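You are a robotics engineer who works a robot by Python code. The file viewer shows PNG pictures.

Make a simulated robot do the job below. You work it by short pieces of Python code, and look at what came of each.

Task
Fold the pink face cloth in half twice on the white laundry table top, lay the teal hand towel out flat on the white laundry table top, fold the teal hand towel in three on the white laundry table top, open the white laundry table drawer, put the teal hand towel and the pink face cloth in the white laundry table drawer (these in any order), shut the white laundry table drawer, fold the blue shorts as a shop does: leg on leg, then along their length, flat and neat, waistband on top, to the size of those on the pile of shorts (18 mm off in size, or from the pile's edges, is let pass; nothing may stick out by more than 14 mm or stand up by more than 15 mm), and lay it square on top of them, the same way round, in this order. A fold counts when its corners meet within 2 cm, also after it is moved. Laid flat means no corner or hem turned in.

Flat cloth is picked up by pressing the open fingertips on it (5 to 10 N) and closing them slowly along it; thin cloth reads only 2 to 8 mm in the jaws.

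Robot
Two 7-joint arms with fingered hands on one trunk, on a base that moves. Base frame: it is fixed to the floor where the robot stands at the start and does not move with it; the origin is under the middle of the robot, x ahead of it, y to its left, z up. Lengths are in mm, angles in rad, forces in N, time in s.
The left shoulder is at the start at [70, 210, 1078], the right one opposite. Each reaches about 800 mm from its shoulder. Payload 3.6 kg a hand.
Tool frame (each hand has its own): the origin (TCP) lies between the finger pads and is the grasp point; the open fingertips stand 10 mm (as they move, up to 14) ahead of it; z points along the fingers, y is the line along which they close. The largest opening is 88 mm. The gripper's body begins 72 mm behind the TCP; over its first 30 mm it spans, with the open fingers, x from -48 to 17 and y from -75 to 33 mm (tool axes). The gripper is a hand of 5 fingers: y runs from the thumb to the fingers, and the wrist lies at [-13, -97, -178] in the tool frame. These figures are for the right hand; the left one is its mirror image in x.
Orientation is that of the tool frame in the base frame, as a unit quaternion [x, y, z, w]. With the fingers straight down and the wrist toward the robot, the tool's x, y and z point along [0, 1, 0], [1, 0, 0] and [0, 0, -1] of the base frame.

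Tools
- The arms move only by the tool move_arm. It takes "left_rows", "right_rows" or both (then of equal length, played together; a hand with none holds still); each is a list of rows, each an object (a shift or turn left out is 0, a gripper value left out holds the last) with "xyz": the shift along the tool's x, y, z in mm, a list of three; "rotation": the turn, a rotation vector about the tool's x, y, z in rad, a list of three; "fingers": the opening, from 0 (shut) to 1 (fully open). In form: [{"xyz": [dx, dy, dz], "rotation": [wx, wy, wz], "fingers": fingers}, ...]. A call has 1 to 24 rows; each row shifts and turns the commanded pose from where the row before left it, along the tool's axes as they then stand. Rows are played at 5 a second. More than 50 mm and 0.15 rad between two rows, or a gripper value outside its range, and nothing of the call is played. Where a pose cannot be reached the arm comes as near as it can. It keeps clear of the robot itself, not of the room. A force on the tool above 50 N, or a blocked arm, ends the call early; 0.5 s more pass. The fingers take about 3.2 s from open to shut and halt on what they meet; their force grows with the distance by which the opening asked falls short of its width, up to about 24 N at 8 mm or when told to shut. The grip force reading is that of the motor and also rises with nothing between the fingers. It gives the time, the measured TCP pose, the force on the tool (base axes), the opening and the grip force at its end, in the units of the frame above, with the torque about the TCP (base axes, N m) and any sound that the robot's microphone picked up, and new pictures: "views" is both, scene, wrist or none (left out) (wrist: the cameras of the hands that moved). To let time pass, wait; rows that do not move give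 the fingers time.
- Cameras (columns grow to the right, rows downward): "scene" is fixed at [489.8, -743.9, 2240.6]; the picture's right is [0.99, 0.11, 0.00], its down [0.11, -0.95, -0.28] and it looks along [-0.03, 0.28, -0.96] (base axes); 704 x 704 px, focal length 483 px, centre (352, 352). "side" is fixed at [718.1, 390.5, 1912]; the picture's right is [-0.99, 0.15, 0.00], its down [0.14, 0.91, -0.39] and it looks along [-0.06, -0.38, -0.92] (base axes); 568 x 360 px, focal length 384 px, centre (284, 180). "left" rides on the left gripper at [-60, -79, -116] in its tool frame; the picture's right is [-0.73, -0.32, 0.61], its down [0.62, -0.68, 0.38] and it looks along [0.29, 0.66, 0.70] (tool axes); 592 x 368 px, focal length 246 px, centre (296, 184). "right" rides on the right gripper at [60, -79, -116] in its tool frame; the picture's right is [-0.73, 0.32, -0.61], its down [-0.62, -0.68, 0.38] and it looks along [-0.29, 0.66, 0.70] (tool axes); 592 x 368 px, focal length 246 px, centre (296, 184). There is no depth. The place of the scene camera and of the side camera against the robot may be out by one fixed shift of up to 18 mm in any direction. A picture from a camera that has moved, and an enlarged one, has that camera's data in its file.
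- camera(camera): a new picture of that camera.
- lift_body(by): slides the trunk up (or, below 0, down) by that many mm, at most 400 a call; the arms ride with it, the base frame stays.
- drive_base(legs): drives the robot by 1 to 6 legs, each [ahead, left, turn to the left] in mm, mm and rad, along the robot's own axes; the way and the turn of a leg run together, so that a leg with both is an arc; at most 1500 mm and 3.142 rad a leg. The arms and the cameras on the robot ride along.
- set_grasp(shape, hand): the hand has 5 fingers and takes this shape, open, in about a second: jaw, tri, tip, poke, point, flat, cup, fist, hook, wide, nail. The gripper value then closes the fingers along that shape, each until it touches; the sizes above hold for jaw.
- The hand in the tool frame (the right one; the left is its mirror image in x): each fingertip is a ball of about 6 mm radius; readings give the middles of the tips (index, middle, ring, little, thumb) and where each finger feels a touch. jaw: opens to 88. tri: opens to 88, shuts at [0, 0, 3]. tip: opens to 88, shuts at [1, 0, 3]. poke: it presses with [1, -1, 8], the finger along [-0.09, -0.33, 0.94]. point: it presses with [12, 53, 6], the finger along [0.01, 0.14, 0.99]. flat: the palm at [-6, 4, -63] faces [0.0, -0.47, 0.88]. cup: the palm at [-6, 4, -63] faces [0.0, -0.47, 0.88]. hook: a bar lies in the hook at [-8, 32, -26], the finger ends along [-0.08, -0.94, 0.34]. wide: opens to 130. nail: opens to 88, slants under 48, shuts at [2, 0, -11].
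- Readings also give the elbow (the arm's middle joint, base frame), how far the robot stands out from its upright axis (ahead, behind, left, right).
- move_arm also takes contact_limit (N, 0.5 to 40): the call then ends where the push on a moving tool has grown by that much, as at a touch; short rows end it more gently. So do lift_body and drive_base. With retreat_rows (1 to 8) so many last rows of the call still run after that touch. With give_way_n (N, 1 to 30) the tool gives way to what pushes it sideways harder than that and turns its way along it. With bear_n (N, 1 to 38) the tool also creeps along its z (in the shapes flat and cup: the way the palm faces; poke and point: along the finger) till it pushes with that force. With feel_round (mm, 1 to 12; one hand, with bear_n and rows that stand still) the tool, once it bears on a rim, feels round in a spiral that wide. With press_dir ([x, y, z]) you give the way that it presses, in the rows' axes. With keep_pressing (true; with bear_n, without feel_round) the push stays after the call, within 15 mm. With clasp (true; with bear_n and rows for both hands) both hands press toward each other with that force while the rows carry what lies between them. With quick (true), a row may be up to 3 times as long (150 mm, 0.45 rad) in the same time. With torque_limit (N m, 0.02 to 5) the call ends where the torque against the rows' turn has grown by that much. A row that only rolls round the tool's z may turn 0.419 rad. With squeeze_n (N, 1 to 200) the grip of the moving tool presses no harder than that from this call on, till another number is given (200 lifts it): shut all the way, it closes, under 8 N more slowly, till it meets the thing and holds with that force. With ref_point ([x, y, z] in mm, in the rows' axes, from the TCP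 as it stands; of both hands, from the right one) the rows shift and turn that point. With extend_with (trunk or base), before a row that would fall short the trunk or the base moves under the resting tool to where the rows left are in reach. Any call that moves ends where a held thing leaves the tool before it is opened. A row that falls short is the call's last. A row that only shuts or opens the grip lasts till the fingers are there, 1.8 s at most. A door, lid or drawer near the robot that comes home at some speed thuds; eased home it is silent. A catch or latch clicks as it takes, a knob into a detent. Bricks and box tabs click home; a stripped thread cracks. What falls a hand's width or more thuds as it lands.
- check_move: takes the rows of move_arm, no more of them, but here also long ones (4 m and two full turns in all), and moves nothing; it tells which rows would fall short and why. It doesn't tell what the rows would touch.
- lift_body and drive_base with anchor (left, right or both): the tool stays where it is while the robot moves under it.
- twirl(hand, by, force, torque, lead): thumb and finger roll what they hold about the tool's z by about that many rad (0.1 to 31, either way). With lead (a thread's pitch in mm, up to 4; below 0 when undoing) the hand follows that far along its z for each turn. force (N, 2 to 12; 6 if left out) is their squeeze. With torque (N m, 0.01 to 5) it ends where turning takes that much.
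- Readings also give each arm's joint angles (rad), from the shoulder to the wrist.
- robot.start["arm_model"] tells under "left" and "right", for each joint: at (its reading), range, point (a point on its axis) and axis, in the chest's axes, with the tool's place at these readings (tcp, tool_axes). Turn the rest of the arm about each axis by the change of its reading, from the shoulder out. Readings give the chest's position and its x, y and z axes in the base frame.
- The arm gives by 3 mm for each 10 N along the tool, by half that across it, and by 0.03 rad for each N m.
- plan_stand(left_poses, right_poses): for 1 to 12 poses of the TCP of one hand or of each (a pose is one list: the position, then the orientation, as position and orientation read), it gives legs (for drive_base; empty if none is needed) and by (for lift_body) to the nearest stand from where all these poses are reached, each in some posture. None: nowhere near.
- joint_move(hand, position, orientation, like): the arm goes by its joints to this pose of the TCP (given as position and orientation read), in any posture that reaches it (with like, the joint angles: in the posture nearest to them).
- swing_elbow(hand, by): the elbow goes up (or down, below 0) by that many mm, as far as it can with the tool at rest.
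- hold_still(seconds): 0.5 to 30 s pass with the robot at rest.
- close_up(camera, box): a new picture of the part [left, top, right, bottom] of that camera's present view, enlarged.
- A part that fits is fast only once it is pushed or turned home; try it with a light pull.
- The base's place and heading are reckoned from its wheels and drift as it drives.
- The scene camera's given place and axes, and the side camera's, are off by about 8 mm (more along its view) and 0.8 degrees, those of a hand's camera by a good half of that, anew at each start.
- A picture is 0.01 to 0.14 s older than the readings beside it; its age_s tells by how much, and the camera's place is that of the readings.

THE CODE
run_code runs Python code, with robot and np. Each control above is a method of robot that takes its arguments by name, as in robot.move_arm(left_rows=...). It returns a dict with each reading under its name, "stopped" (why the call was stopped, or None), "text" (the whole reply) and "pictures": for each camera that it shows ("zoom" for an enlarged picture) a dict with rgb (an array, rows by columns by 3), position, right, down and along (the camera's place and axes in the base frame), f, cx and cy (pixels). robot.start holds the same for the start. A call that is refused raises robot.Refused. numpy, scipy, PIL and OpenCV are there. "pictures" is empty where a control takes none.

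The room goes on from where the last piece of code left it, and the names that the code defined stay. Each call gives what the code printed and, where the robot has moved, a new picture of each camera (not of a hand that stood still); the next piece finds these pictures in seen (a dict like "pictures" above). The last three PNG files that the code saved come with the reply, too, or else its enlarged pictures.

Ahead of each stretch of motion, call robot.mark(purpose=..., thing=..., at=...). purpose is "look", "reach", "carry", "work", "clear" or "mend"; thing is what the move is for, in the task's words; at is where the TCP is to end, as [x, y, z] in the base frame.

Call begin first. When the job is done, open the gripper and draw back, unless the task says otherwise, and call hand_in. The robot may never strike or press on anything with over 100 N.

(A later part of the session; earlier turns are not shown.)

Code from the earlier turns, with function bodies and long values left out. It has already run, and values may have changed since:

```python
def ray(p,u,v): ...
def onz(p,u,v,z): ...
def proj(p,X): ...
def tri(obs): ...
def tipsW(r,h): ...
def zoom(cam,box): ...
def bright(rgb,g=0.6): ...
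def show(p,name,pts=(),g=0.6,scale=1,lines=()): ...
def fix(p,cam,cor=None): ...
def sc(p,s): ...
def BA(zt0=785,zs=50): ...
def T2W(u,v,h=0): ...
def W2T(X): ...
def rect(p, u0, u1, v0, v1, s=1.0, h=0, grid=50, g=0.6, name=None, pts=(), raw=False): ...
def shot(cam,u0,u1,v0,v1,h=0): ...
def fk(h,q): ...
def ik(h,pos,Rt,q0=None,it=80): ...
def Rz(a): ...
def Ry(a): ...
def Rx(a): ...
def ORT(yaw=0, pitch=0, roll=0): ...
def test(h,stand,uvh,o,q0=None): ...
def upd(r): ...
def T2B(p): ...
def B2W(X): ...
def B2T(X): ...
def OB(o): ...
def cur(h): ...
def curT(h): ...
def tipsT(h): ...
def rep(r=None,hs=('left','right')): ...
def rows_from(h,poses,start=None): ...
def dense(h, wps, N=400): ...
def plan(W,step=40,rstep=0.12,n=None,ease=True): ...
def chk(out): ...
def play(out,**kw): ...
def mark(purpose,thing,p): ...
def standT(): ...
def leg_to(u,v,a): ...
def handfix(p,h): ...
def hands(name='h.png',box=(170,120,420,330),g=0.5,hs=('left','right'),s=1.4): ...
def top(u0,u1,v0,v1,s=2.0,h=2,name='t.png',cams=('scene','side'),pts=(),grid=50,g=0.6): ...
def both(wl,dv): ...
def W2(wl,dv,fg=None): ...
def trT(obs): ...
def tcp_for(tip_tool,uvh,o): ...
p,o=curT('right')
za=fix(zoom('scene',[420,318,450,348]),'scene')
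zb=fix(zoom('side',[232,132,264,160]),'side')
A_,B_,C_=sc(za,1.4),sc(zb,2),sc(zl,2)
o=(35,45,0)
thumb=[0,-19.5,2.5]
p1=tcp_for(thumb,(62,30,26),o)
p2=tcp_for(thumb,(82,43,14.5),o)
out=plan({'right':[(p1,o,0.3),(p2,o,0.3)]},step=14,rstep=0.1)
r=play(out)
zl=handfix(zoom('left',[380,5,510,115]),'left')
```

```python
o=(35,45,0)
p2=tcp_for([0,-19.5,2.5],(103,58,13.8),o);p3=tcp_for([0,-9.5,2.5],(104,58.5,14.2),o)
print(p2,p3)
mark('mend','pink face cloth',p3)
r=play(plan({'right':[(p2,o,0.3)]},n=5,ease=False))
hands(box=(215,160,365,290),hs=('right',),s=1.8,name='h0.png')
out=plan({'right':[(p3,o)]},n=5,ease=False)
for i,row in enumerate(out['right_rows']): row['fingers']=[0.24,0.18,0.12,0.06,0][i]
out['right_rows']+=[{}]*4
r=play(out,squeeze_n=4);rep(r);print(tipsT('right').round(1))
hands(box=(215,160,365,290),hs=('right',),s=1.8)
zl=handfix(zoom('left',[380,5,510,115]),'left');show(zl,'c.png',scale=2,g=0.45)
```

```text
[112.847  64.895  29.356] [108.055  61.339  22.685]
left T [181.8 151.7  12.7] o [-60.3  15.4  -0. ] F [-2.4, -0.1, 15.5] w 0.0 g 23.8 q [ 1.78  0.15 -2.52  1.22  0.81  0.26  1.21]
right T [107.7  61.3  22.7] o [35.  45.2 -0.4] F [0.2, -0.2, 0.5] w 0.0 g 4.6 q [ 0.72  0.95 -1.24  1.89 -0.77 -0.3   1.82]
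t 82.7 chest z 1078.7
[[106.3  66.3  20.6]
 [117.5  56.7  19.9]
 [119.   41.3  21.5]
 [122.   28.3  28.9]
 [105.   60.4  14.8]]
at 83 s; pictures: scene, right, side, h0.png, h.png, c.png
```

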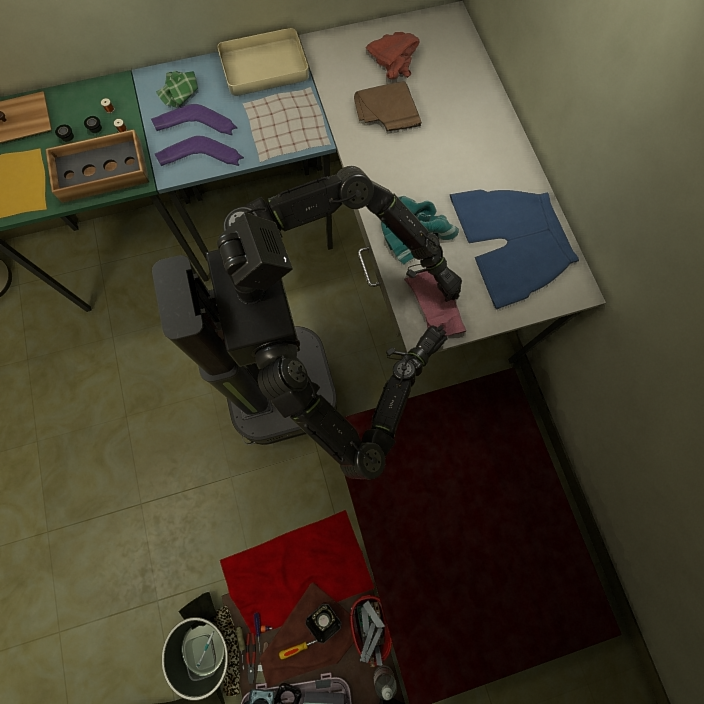

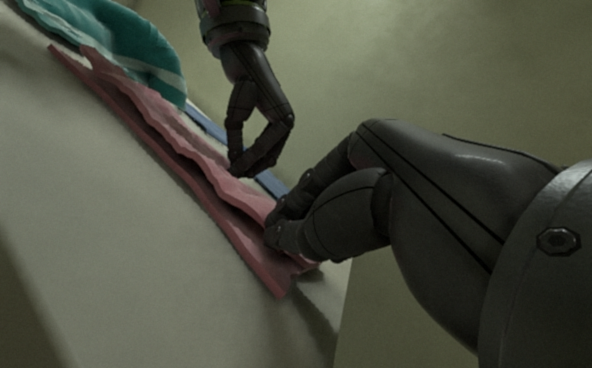

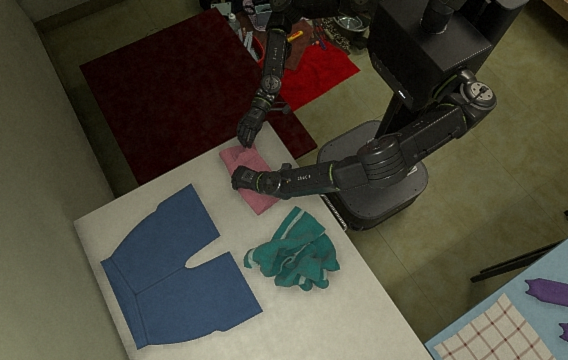

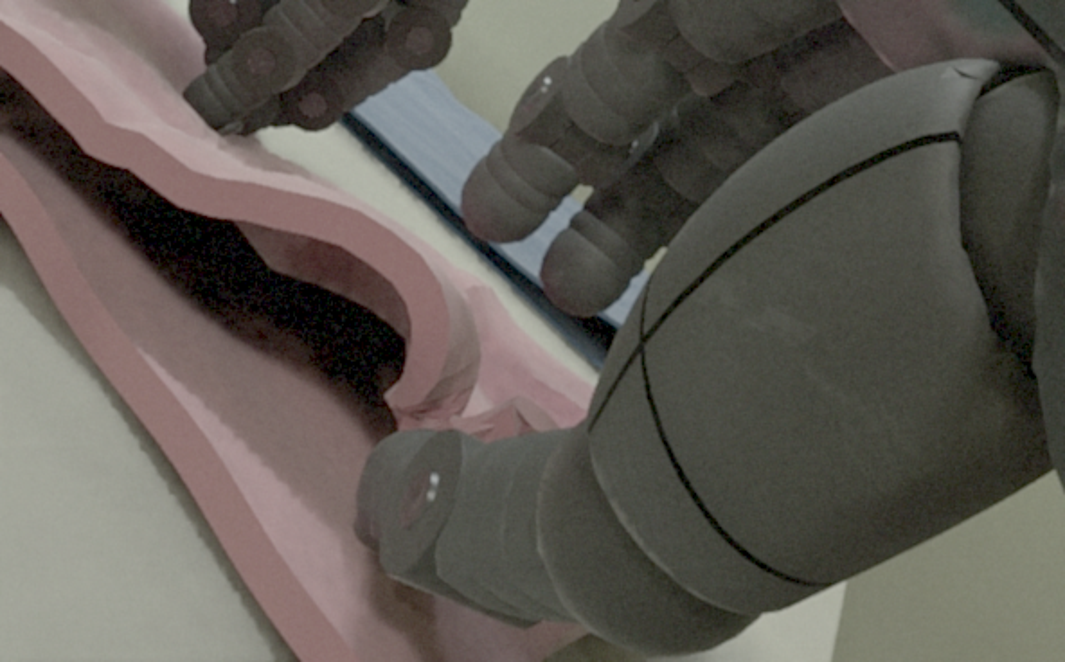

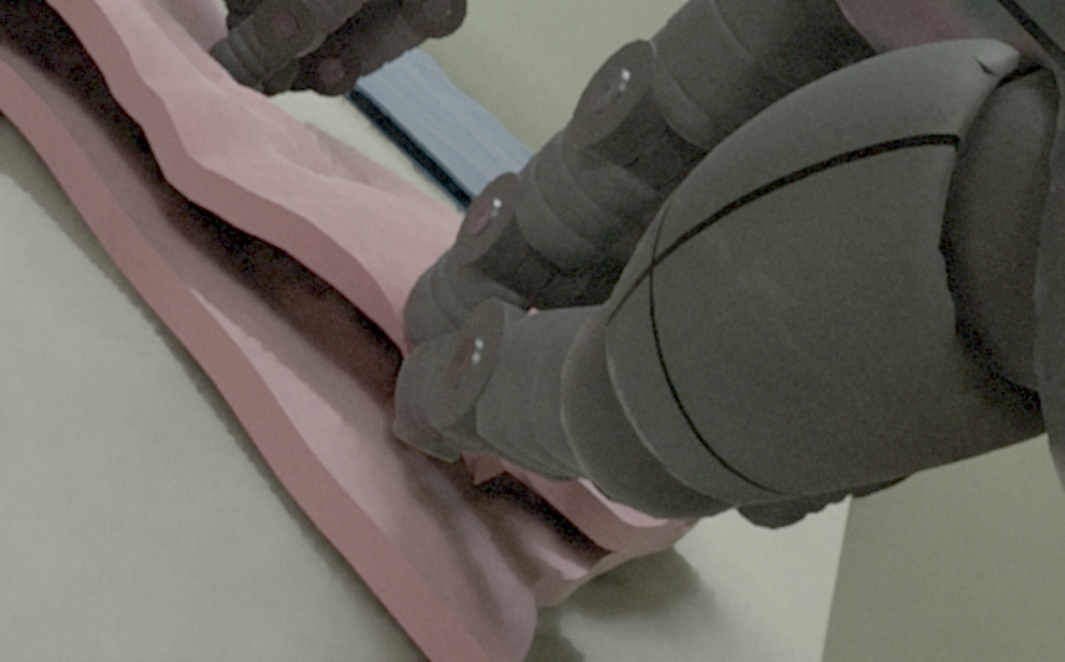

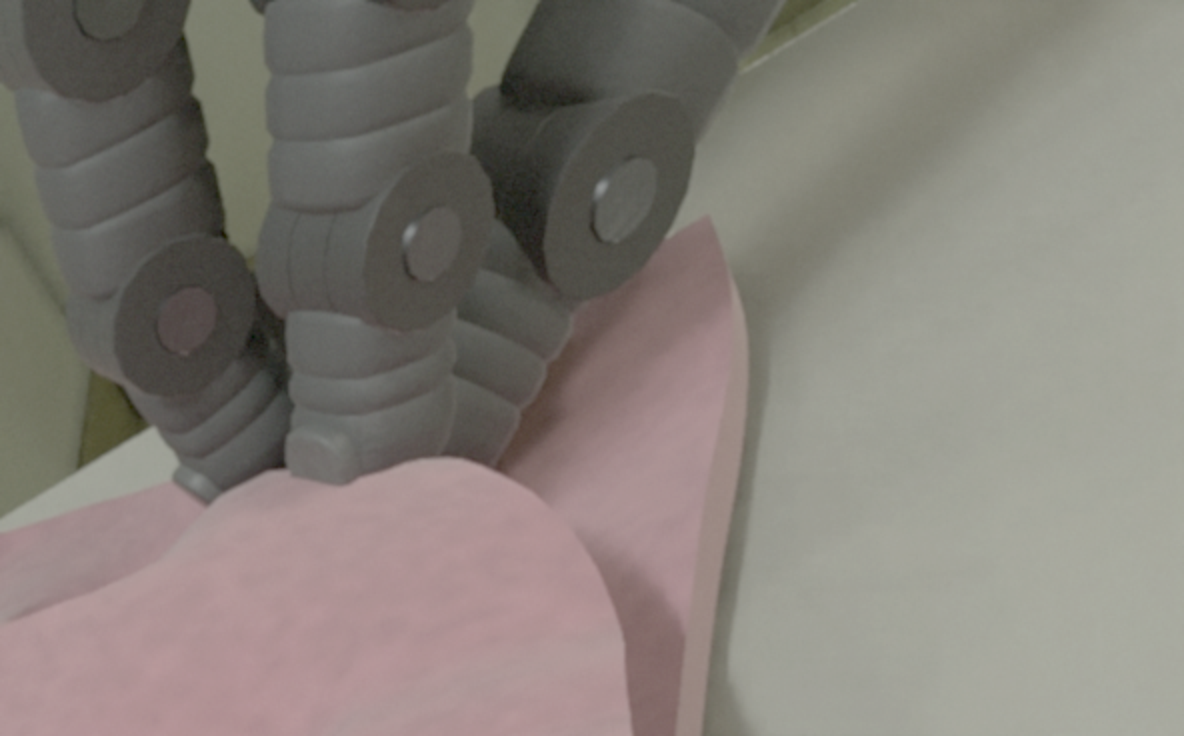

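```python
p,o=curT('right');o=tuple(o)
mark('mend','pink face cloth',(p[0]-16,p[1]-11,p[2]+12))
r=play(plan({'right':[((p[0]-4,p[1]-3,p[2]+7),o),((p[0]-16,p[1]-11,p[2]+12),o)]},n=5,ease=False));rep(r);print(tipsT('right').round(1))
hands(box=(215,160,365,290),hs=('right',),s=1.8)
zl=handfix(zoom('left',[380,5,510,115]),'left');show(zl,'c.png',scale=2,g=0.45)
```

```text
left T [181.8 151.7  12.7] o [-60.3  15.4  -0. ] F [-2.5, -0.2, 15.6] w 0.0 g 24.3 q [ 1.78  0.15 -2.52  1.22  0.81  0.26  1.21]
right T [92.2 50.2 34.1] o [35.  45.2 -0.6] F [1.0, 0.5, -1.3] w 0.0 g 3.6 q [ 0.74  1.03 -1.26  1.97 -0.77 -0.32  1.84]
t 84.0 chest z 1077.6
[[ 91.9  55.9  32.5]
 [102.3  45.4  31. ]
 [103.5  30.3  32.9]
 [106.4  17.2  40.3]
 [ 89.5  49.3  26.2]]
at 84 s; pictures: scene, right, side, h.png, c.png
```

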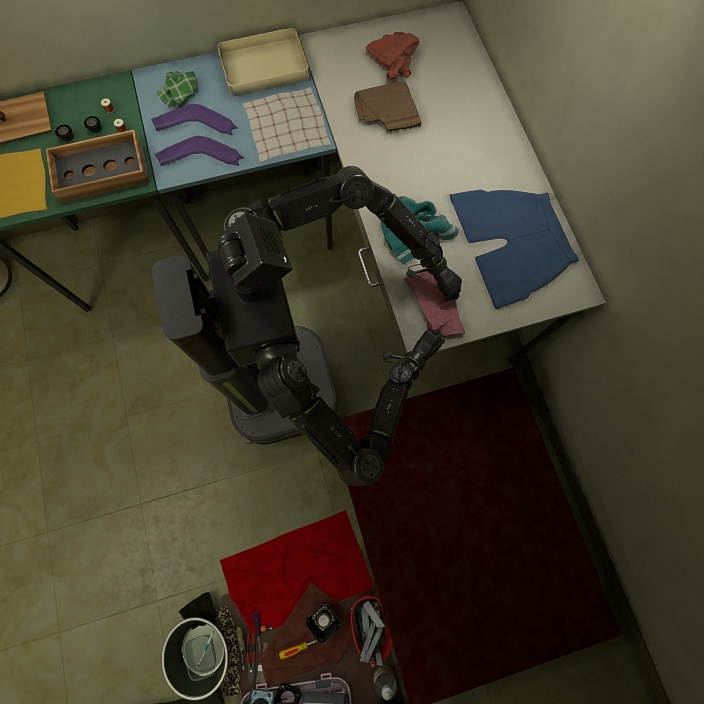

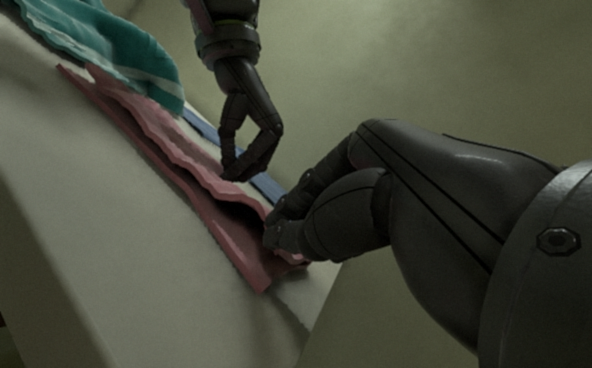

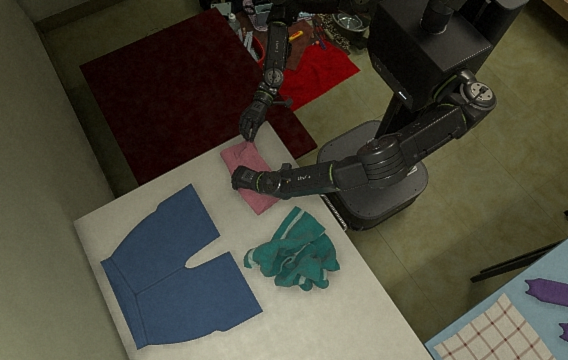

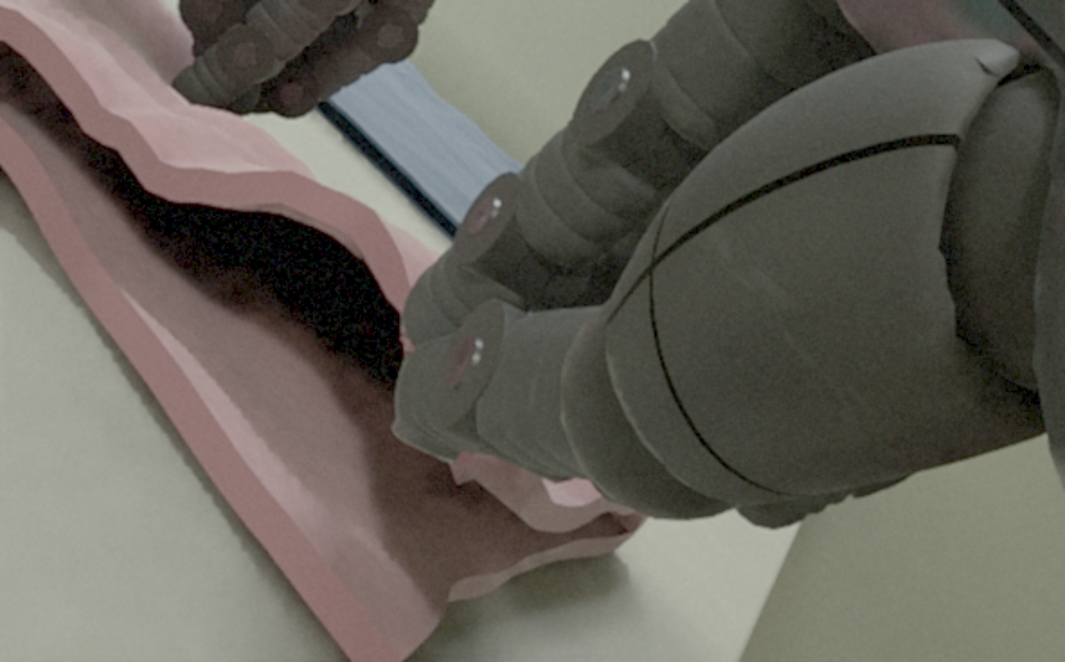

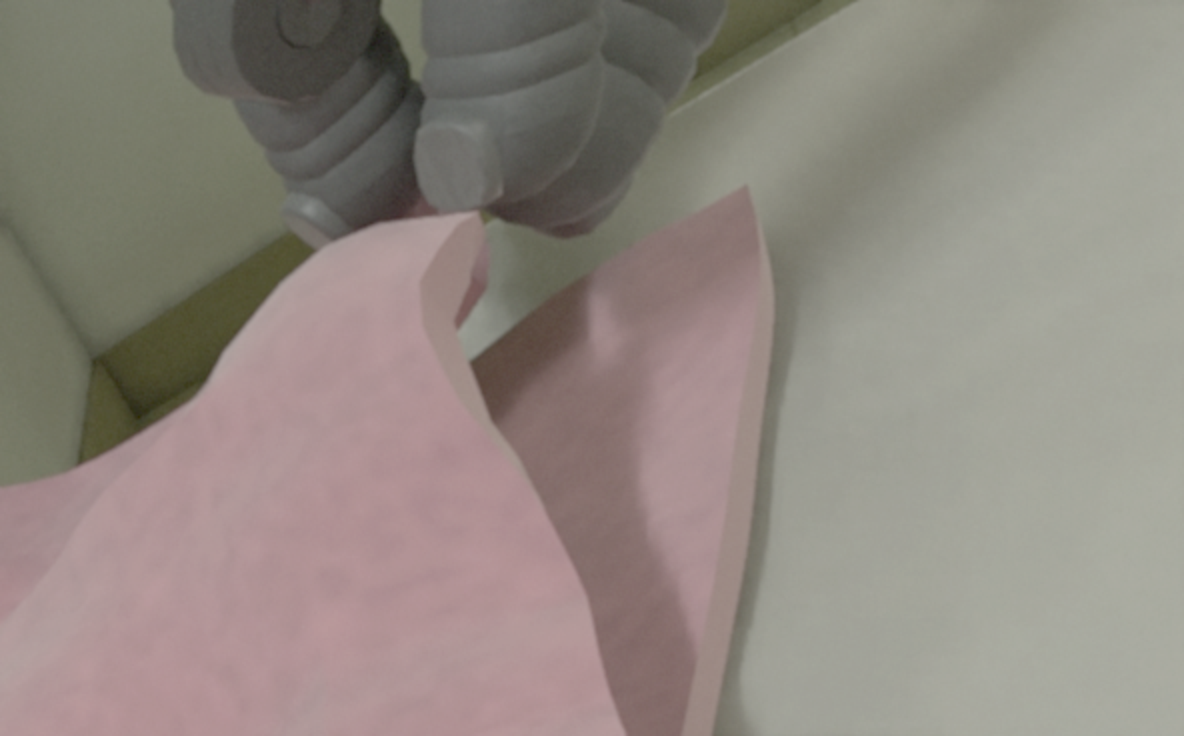

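```python
p,o=curT('right');o=tuple(o)
r=play(plan({'right':[((p[0]-14,p[1]-11,p[2]-2),o)]},n=4,ease=False));rep(r);print(tipsT('right').round(1))
hands(box=(215,160,365,290),hs=('right',),s=1.8)
zl=handfix(zoom('left',[380,5,510,115]),'left');show(zl,'c.png',scale=2,g=0.45)
zb=fix(zoom('side',[232,128,264,156]),'side');show(zb,'b.png',scale=2)
```

```text
left T [181.8 151.7  12.7] o [-60.3  15.4  -0. ] F [-2.5, -0.2, 15.7] w 0.0 g 23.8 q [ 1.78  0.15 -2.52  1.22  0.81  0.26  1.21]
right T [78.3 39.2 32. ] o [35.  45.1 -0.5] F [0.7, 1.0, -0.7] w 0.0 g 4.4 q [ 0.67  1.07 -1.22  2.01 -0.83 -0.32  1.89]
t 85.2 chest z 1077.6
[[77.9 44.9 30.4]
 [88.4 34.4 28.9]
 [89.6 19.3 30.8]
 [92.6  6.2 38.2]
 [75.5 38.2 25.1]]
at 85 s; pictures: scene, right, side, h.png, c.png, b.png
```

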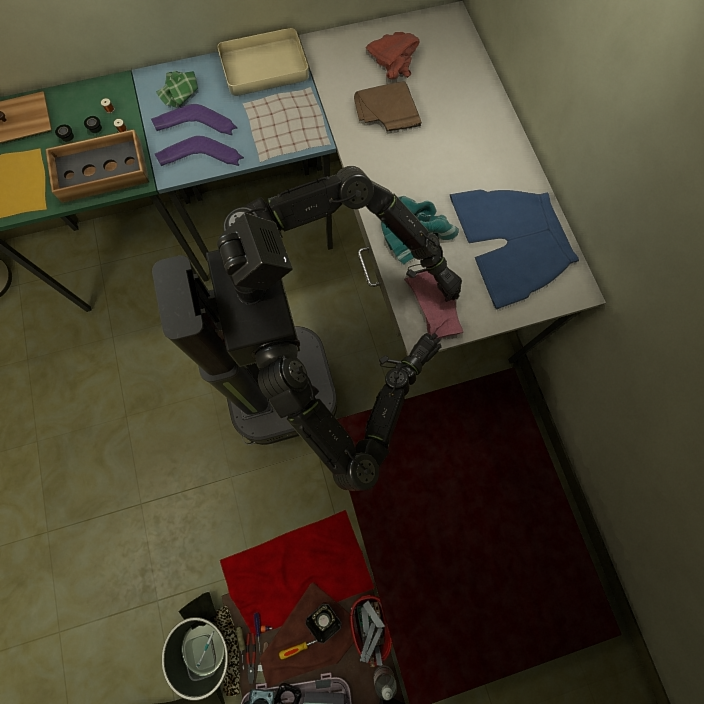

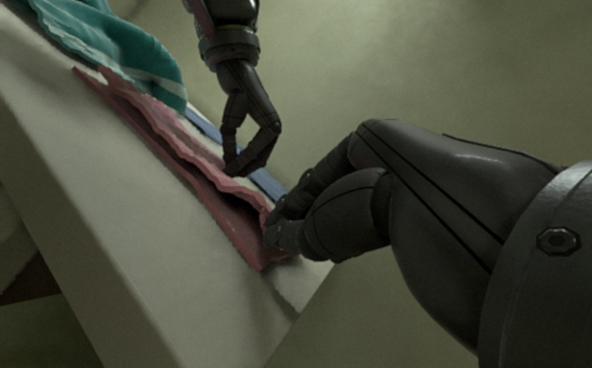

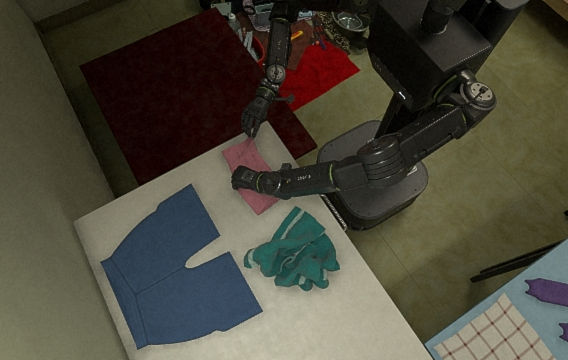

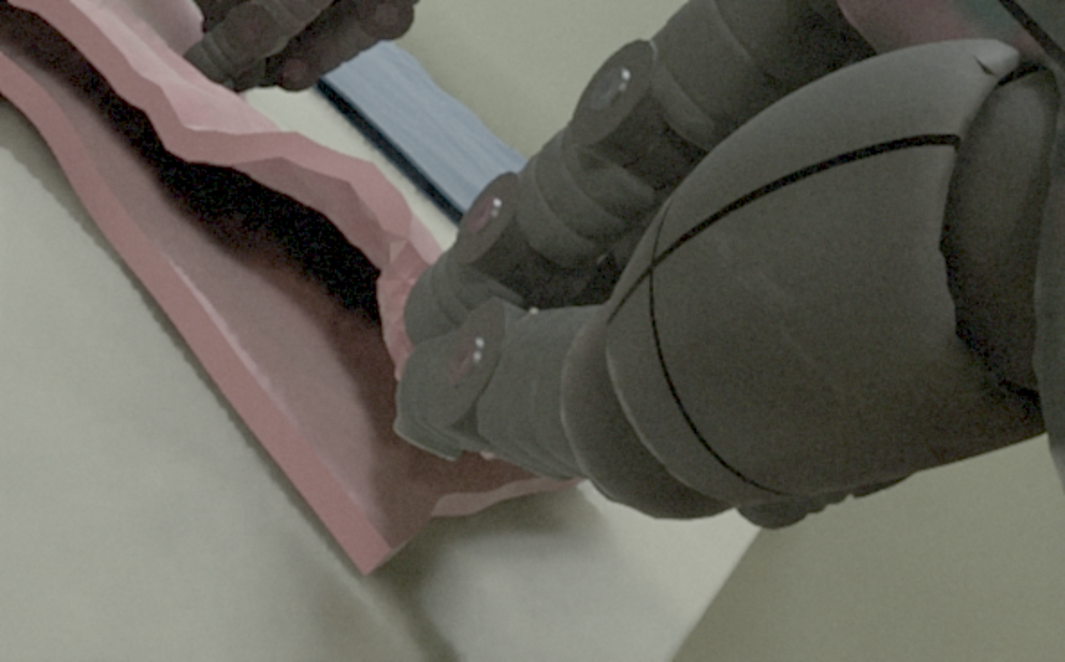

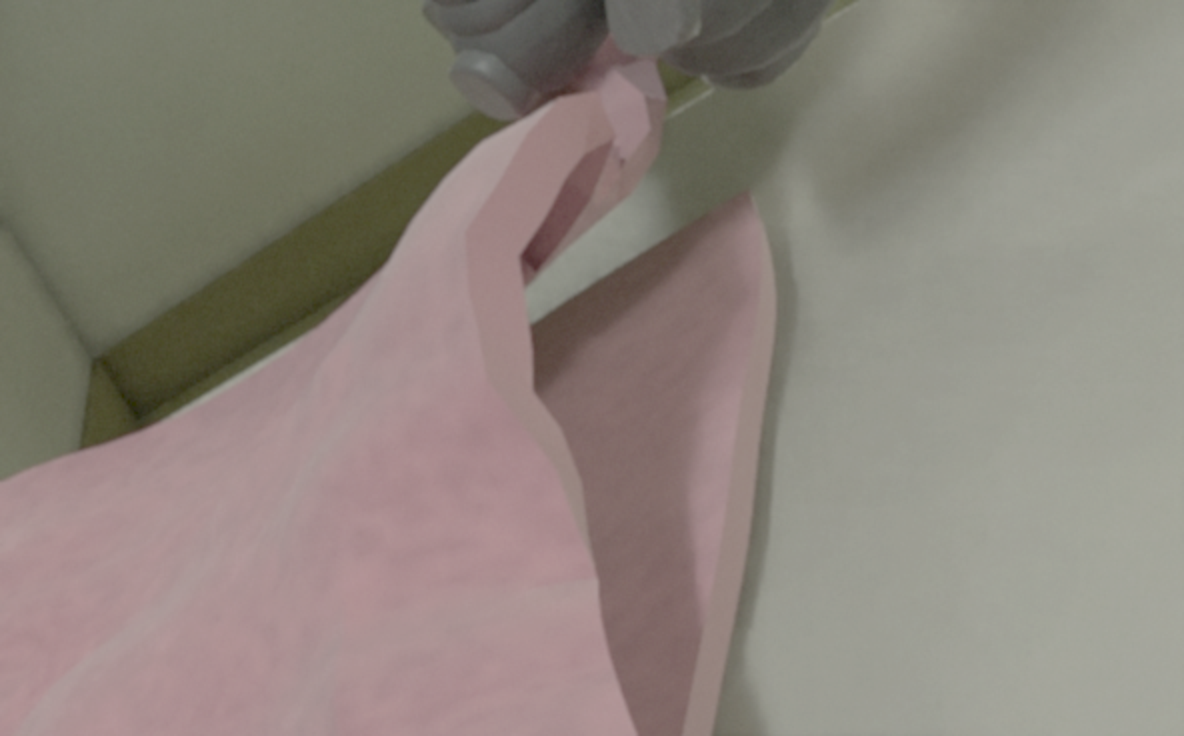

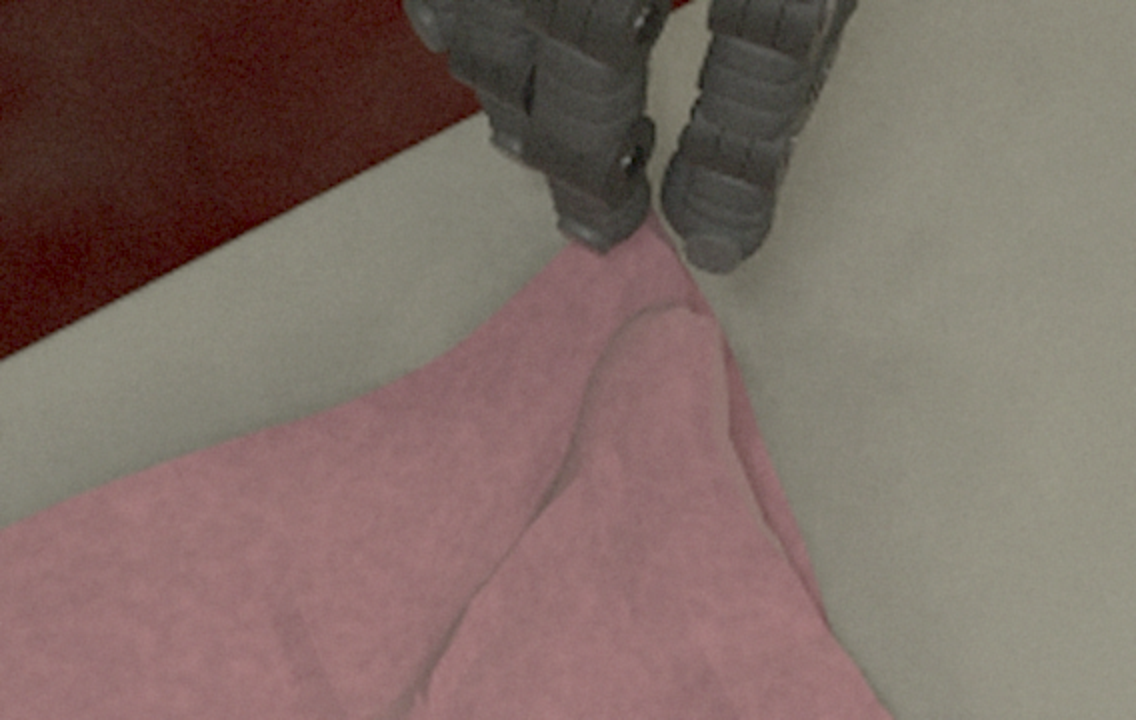

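```python
p,o=curT('right');o=tuple(o)
r=play(plan({'right':[((p[0]-13,p[1]-13,p[2]-2),o)]},n=6,ease=False));rep(r);print(tipsT('right').round(1))
hands(box=(215,160,365,290),hs=('right',),s=1.8)
zl=handfix(zoom('left',[380,0,510,110]),'left');show(zl,'c.png',scale=2,g=0.45)
zb=fix(zoom('side',[232,126,264,154]),'side');show(zb,'b.png',scale=2)
```

```text
left T [181.8 151.7  12.7] o [-60.3  15.3   0.1] F [-2.5, 0.1, 15.6] w 0.0 g 24.0 q [ 1.78  0.15 -2.52  1.22  0.81  0.26  1.21]
right T [64.8 26.1 30.4] o [35.  45.2 -0.6] F [1.3, 0.3, -1.1] w 0.0 g 2.9 q [ 0.59  1.12 -1.15  2.04 -0.92 -0.3   1.96]
t 86.9 chest z 1077.6
[[66.4 33.5 30.2]
 [73.1 20.  30.1]
 [79.3  7.8 32.1]
 [81.9 -5.5 39.5]
 [64.1 25.  24.2]]
at 88 s; pictures: scene, right, side, h.png, c.png, b.png
```

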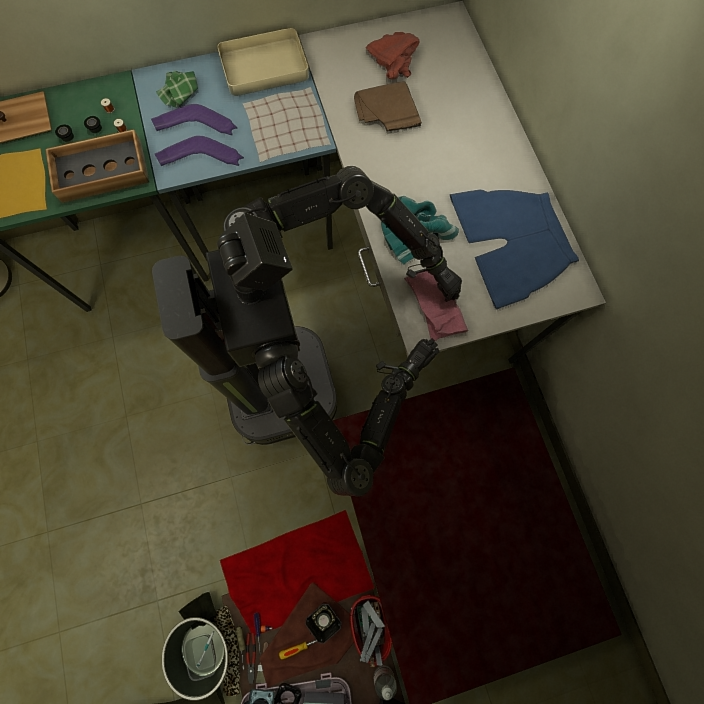

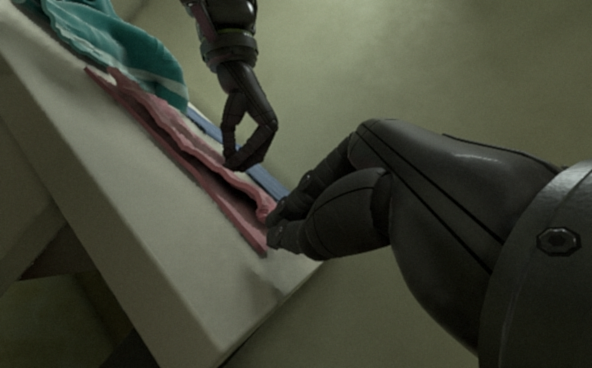

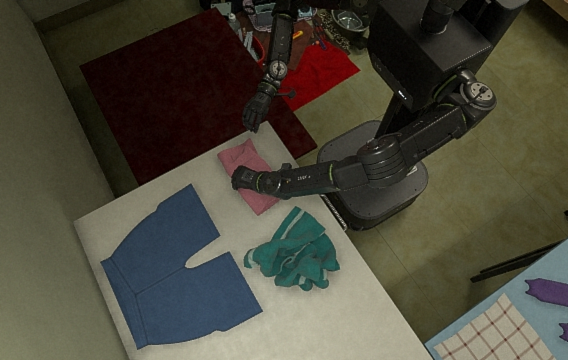

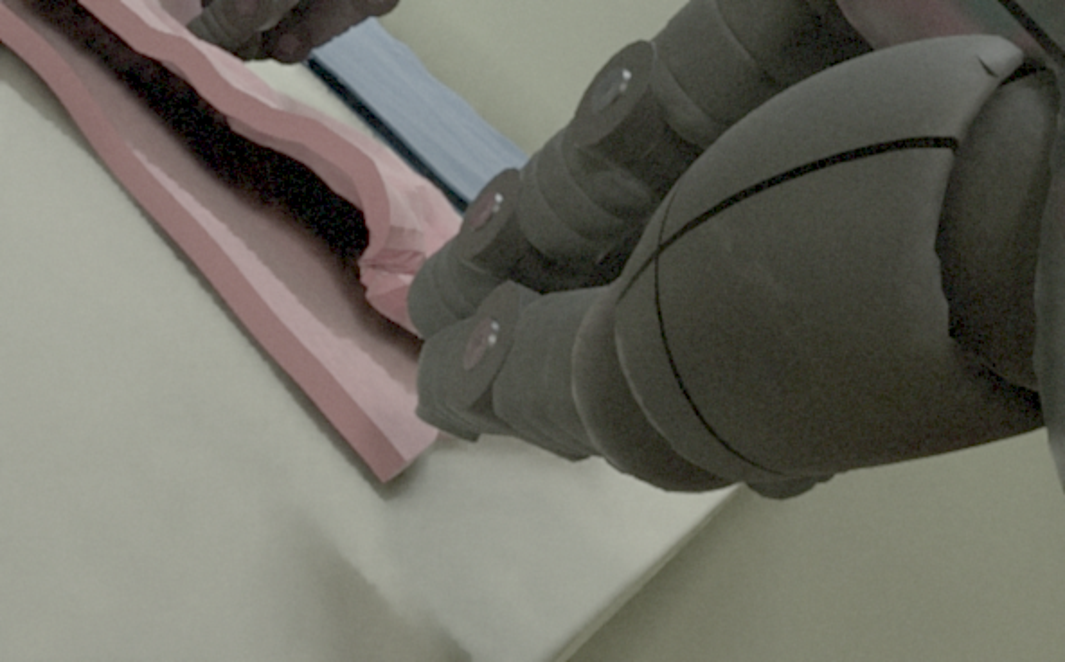

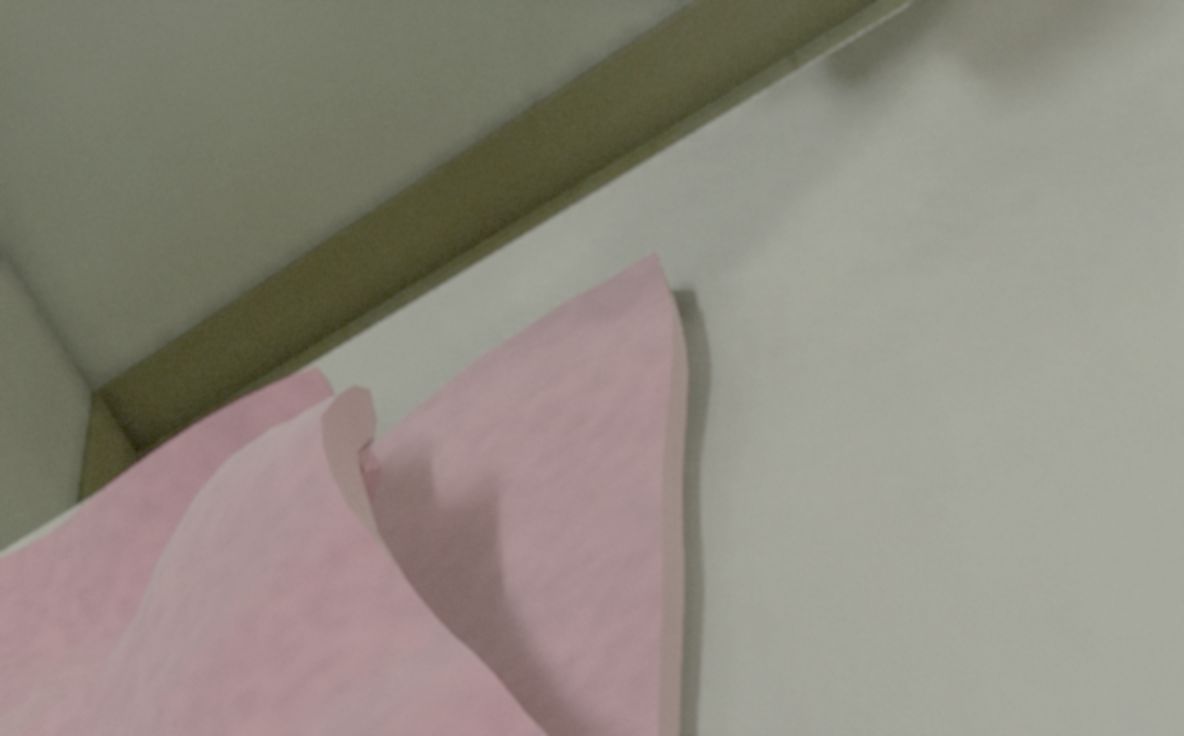

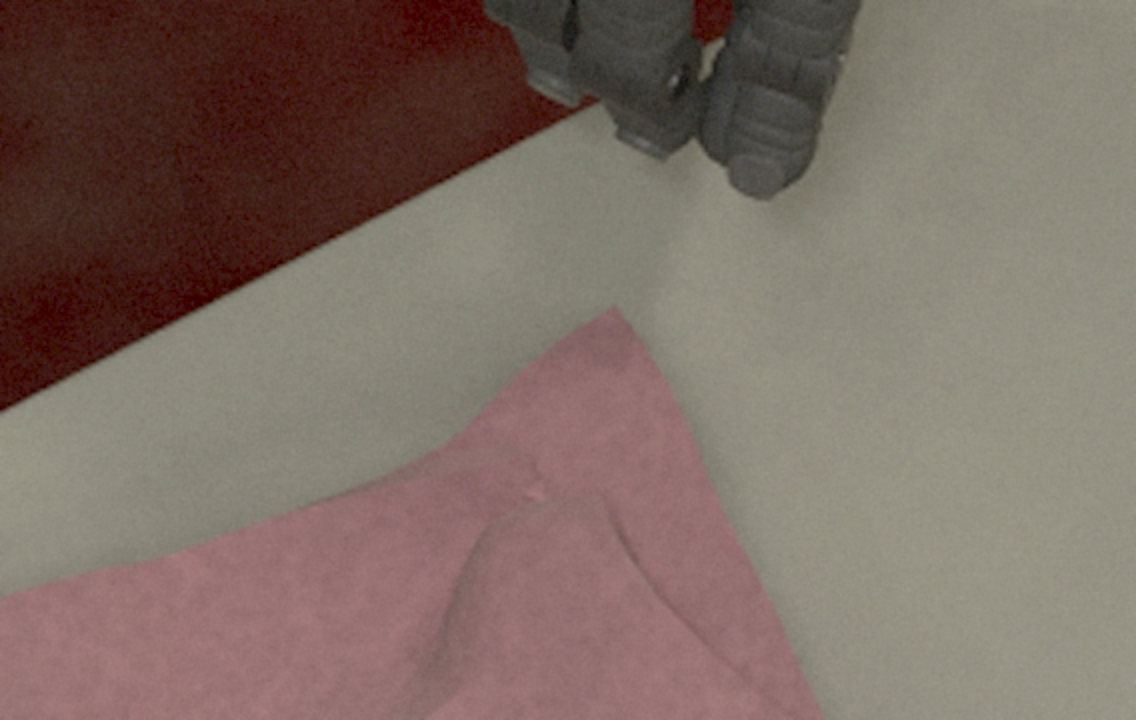

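```python
za=fix(zoom('scene',[428,318,450,340]),'scene');show(za,'a.png',scale=1.4)
top(0,260,0,330,name='t.png',s=2.4)
zl=handfix(zoom('left',[390,45,460,100]),'left');show(zl,'c.png',scale=2,g=0.45)
```

```text
at 89 s; pictures: a.png, t.png, c.png
```

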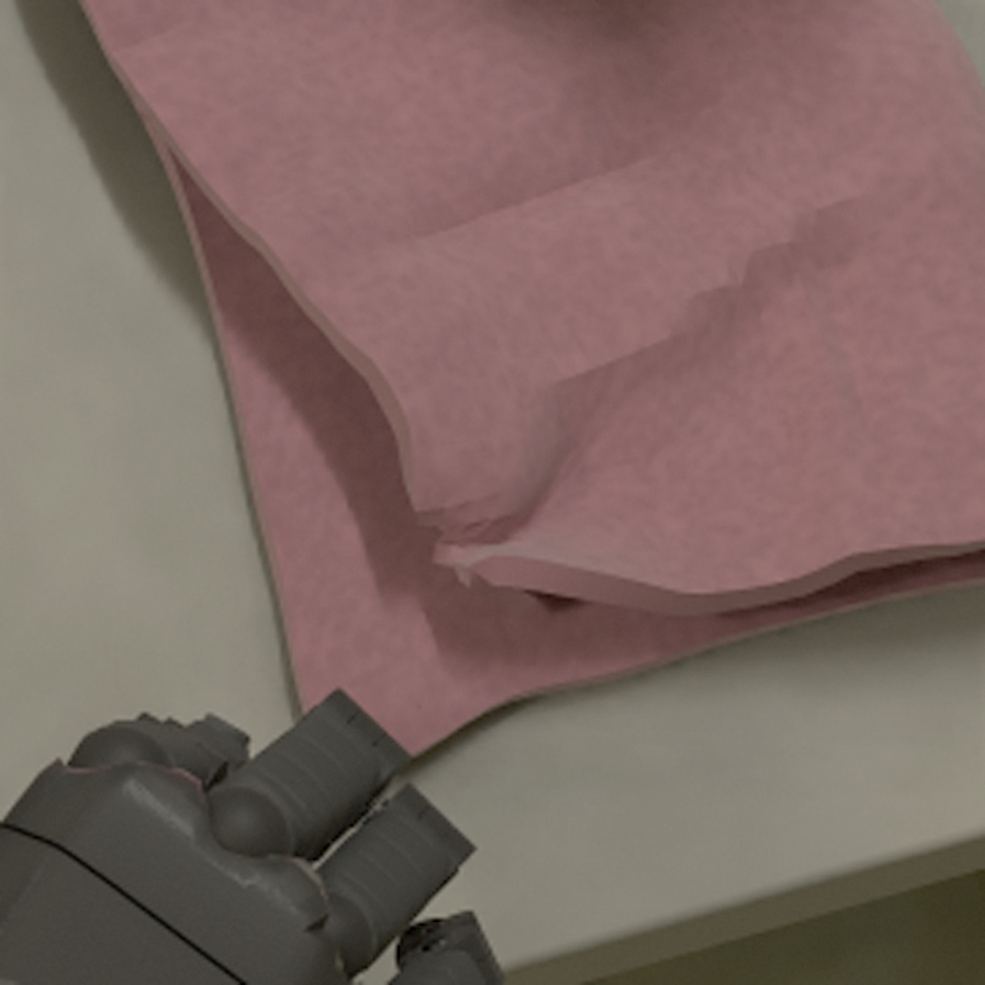

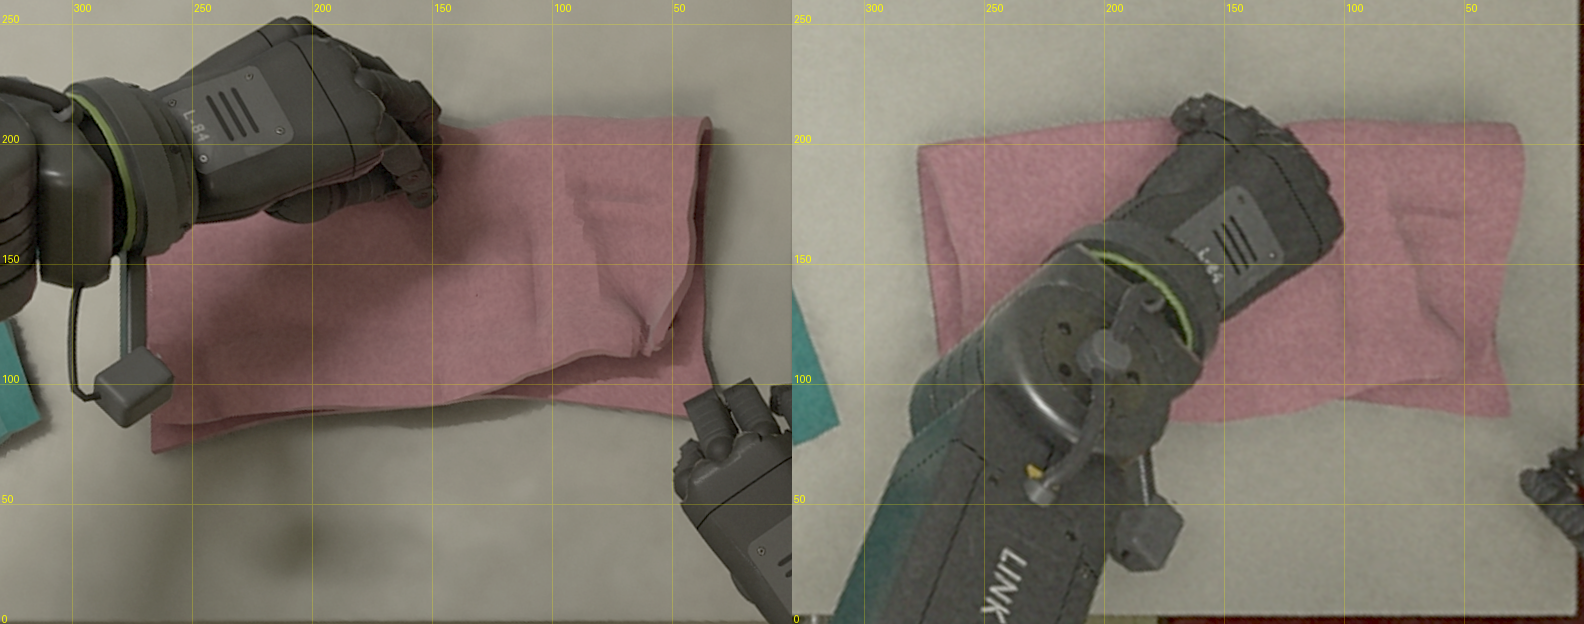

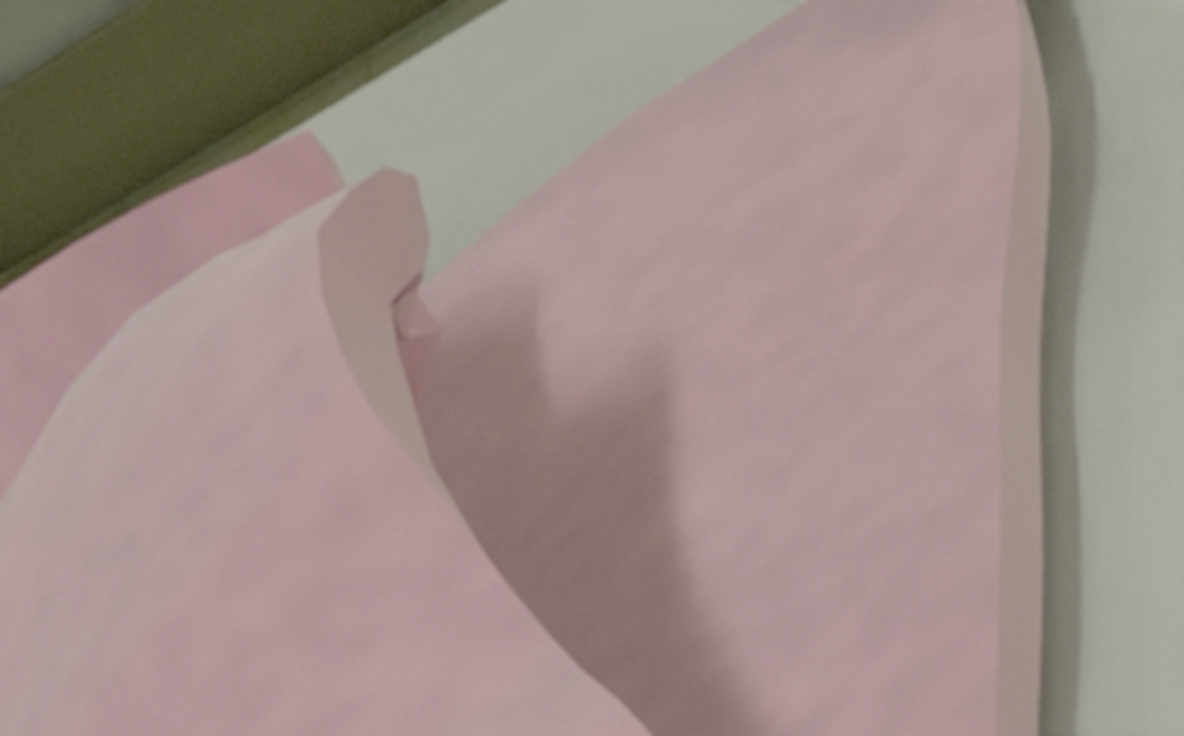

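```python
o=(90,35,0)
pr=tcp_for([0,-21.5,2.5],(121,24,17),o);print(pr)
out=plan({'left':[((178,152,34),(-62,15)),((125,148,36),(-78,15)),((109,145,20),(-80,15))],
 'right':[((62,10,45),(48,42),0.35),((100,10,48),(80,37),0.35),(pr,o,0.35)]},step=18,rstep=0.11);c_=chk(out)
mark('mend','pink face cloth',pr)
r=play(out,squeeze_n=14);rep(r)
r=upd(robot.move_arm(left_rows=[{}]*8,bear_n=17,keep_pressing=True));rep(r);print(tipsT('left').round(1));print(tipsT('right').round(1))
hands(box=(200,150,350,290),hs=('right',),s=1.8)
zl=handfix(zoom('left',[290,60,430,190]),'left');show(zl,'c.png',scale=2,g=0.45)
```

```text
[121.     40.178  31.38 ]
13 rows: every row is in reach
left fingertips at the last pose, as now bent (base frame): [[709.0, -138.0, 791.0], [723.0, -133.0, 792.0], [732.0, -122.0, 793.0], [742.0, -115.0, 803.0], [717.0, -138.0, 795.0]]
right fingertips at the last pose, as now bent (base frame): [[759.0, -227.0, 809.0], [773.0, -221.0, 809.0], [785.0, -217.0, 812.0], [799.0, -216.0, 822.0], [767.0, -230.0, 805.0]]
left T [109.3 144.6  15.2] o [-80.1  15.    0. ] F [0.4, 1.3, 3.9] w 0.0 g 13.6 q [ 1.78  0.27 -2.4   1.4   0.34  0.38  1.34]
right T [121.9  40.3  30.6] o [90.4 35.2 -0.1] F [-0.1, 0.2, -0.9] w 29.1 g 0.1 q [ 0.92  0.6  -0.88  1.03 -0.9   1.33  1.59]
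t 92.8 chest z 1077.8
left T [109.5 143.7  12.8] o [-80.1  15.2   0.2] F [-1.0, 1.8, 16.0] w 0.0 g 14.3 q [ 1.77  0.27 -2.39  1.39  0.34  0.38  1.33]
right T [121.   40.4  31.7] o [90.3 35.1 -0.2] F [-0.4, 0.6, -0.7] w 29.1 g 0.1 q [ 0.92  0.6  -0.88  1.02 -0.9   1.33  1.59]
t 94.6 chest z 1077.9
[[103.8 146.8  11.2]
 [117.9 146.4  10.9]
 [131.5 150.   11.9]
 [144.6 152.4  22.6]
 [110.6 137.8  16.9]]
[[116.3  61.2  41.6]
 [129.7  60.2  40.8]
 [143.8  57.9  44.5]
 [156.6  54.4  54.4]
 [121.1  23.8  15.9]]
at 95 s; pictures: scene, right, left, side, h.png, c.png
```

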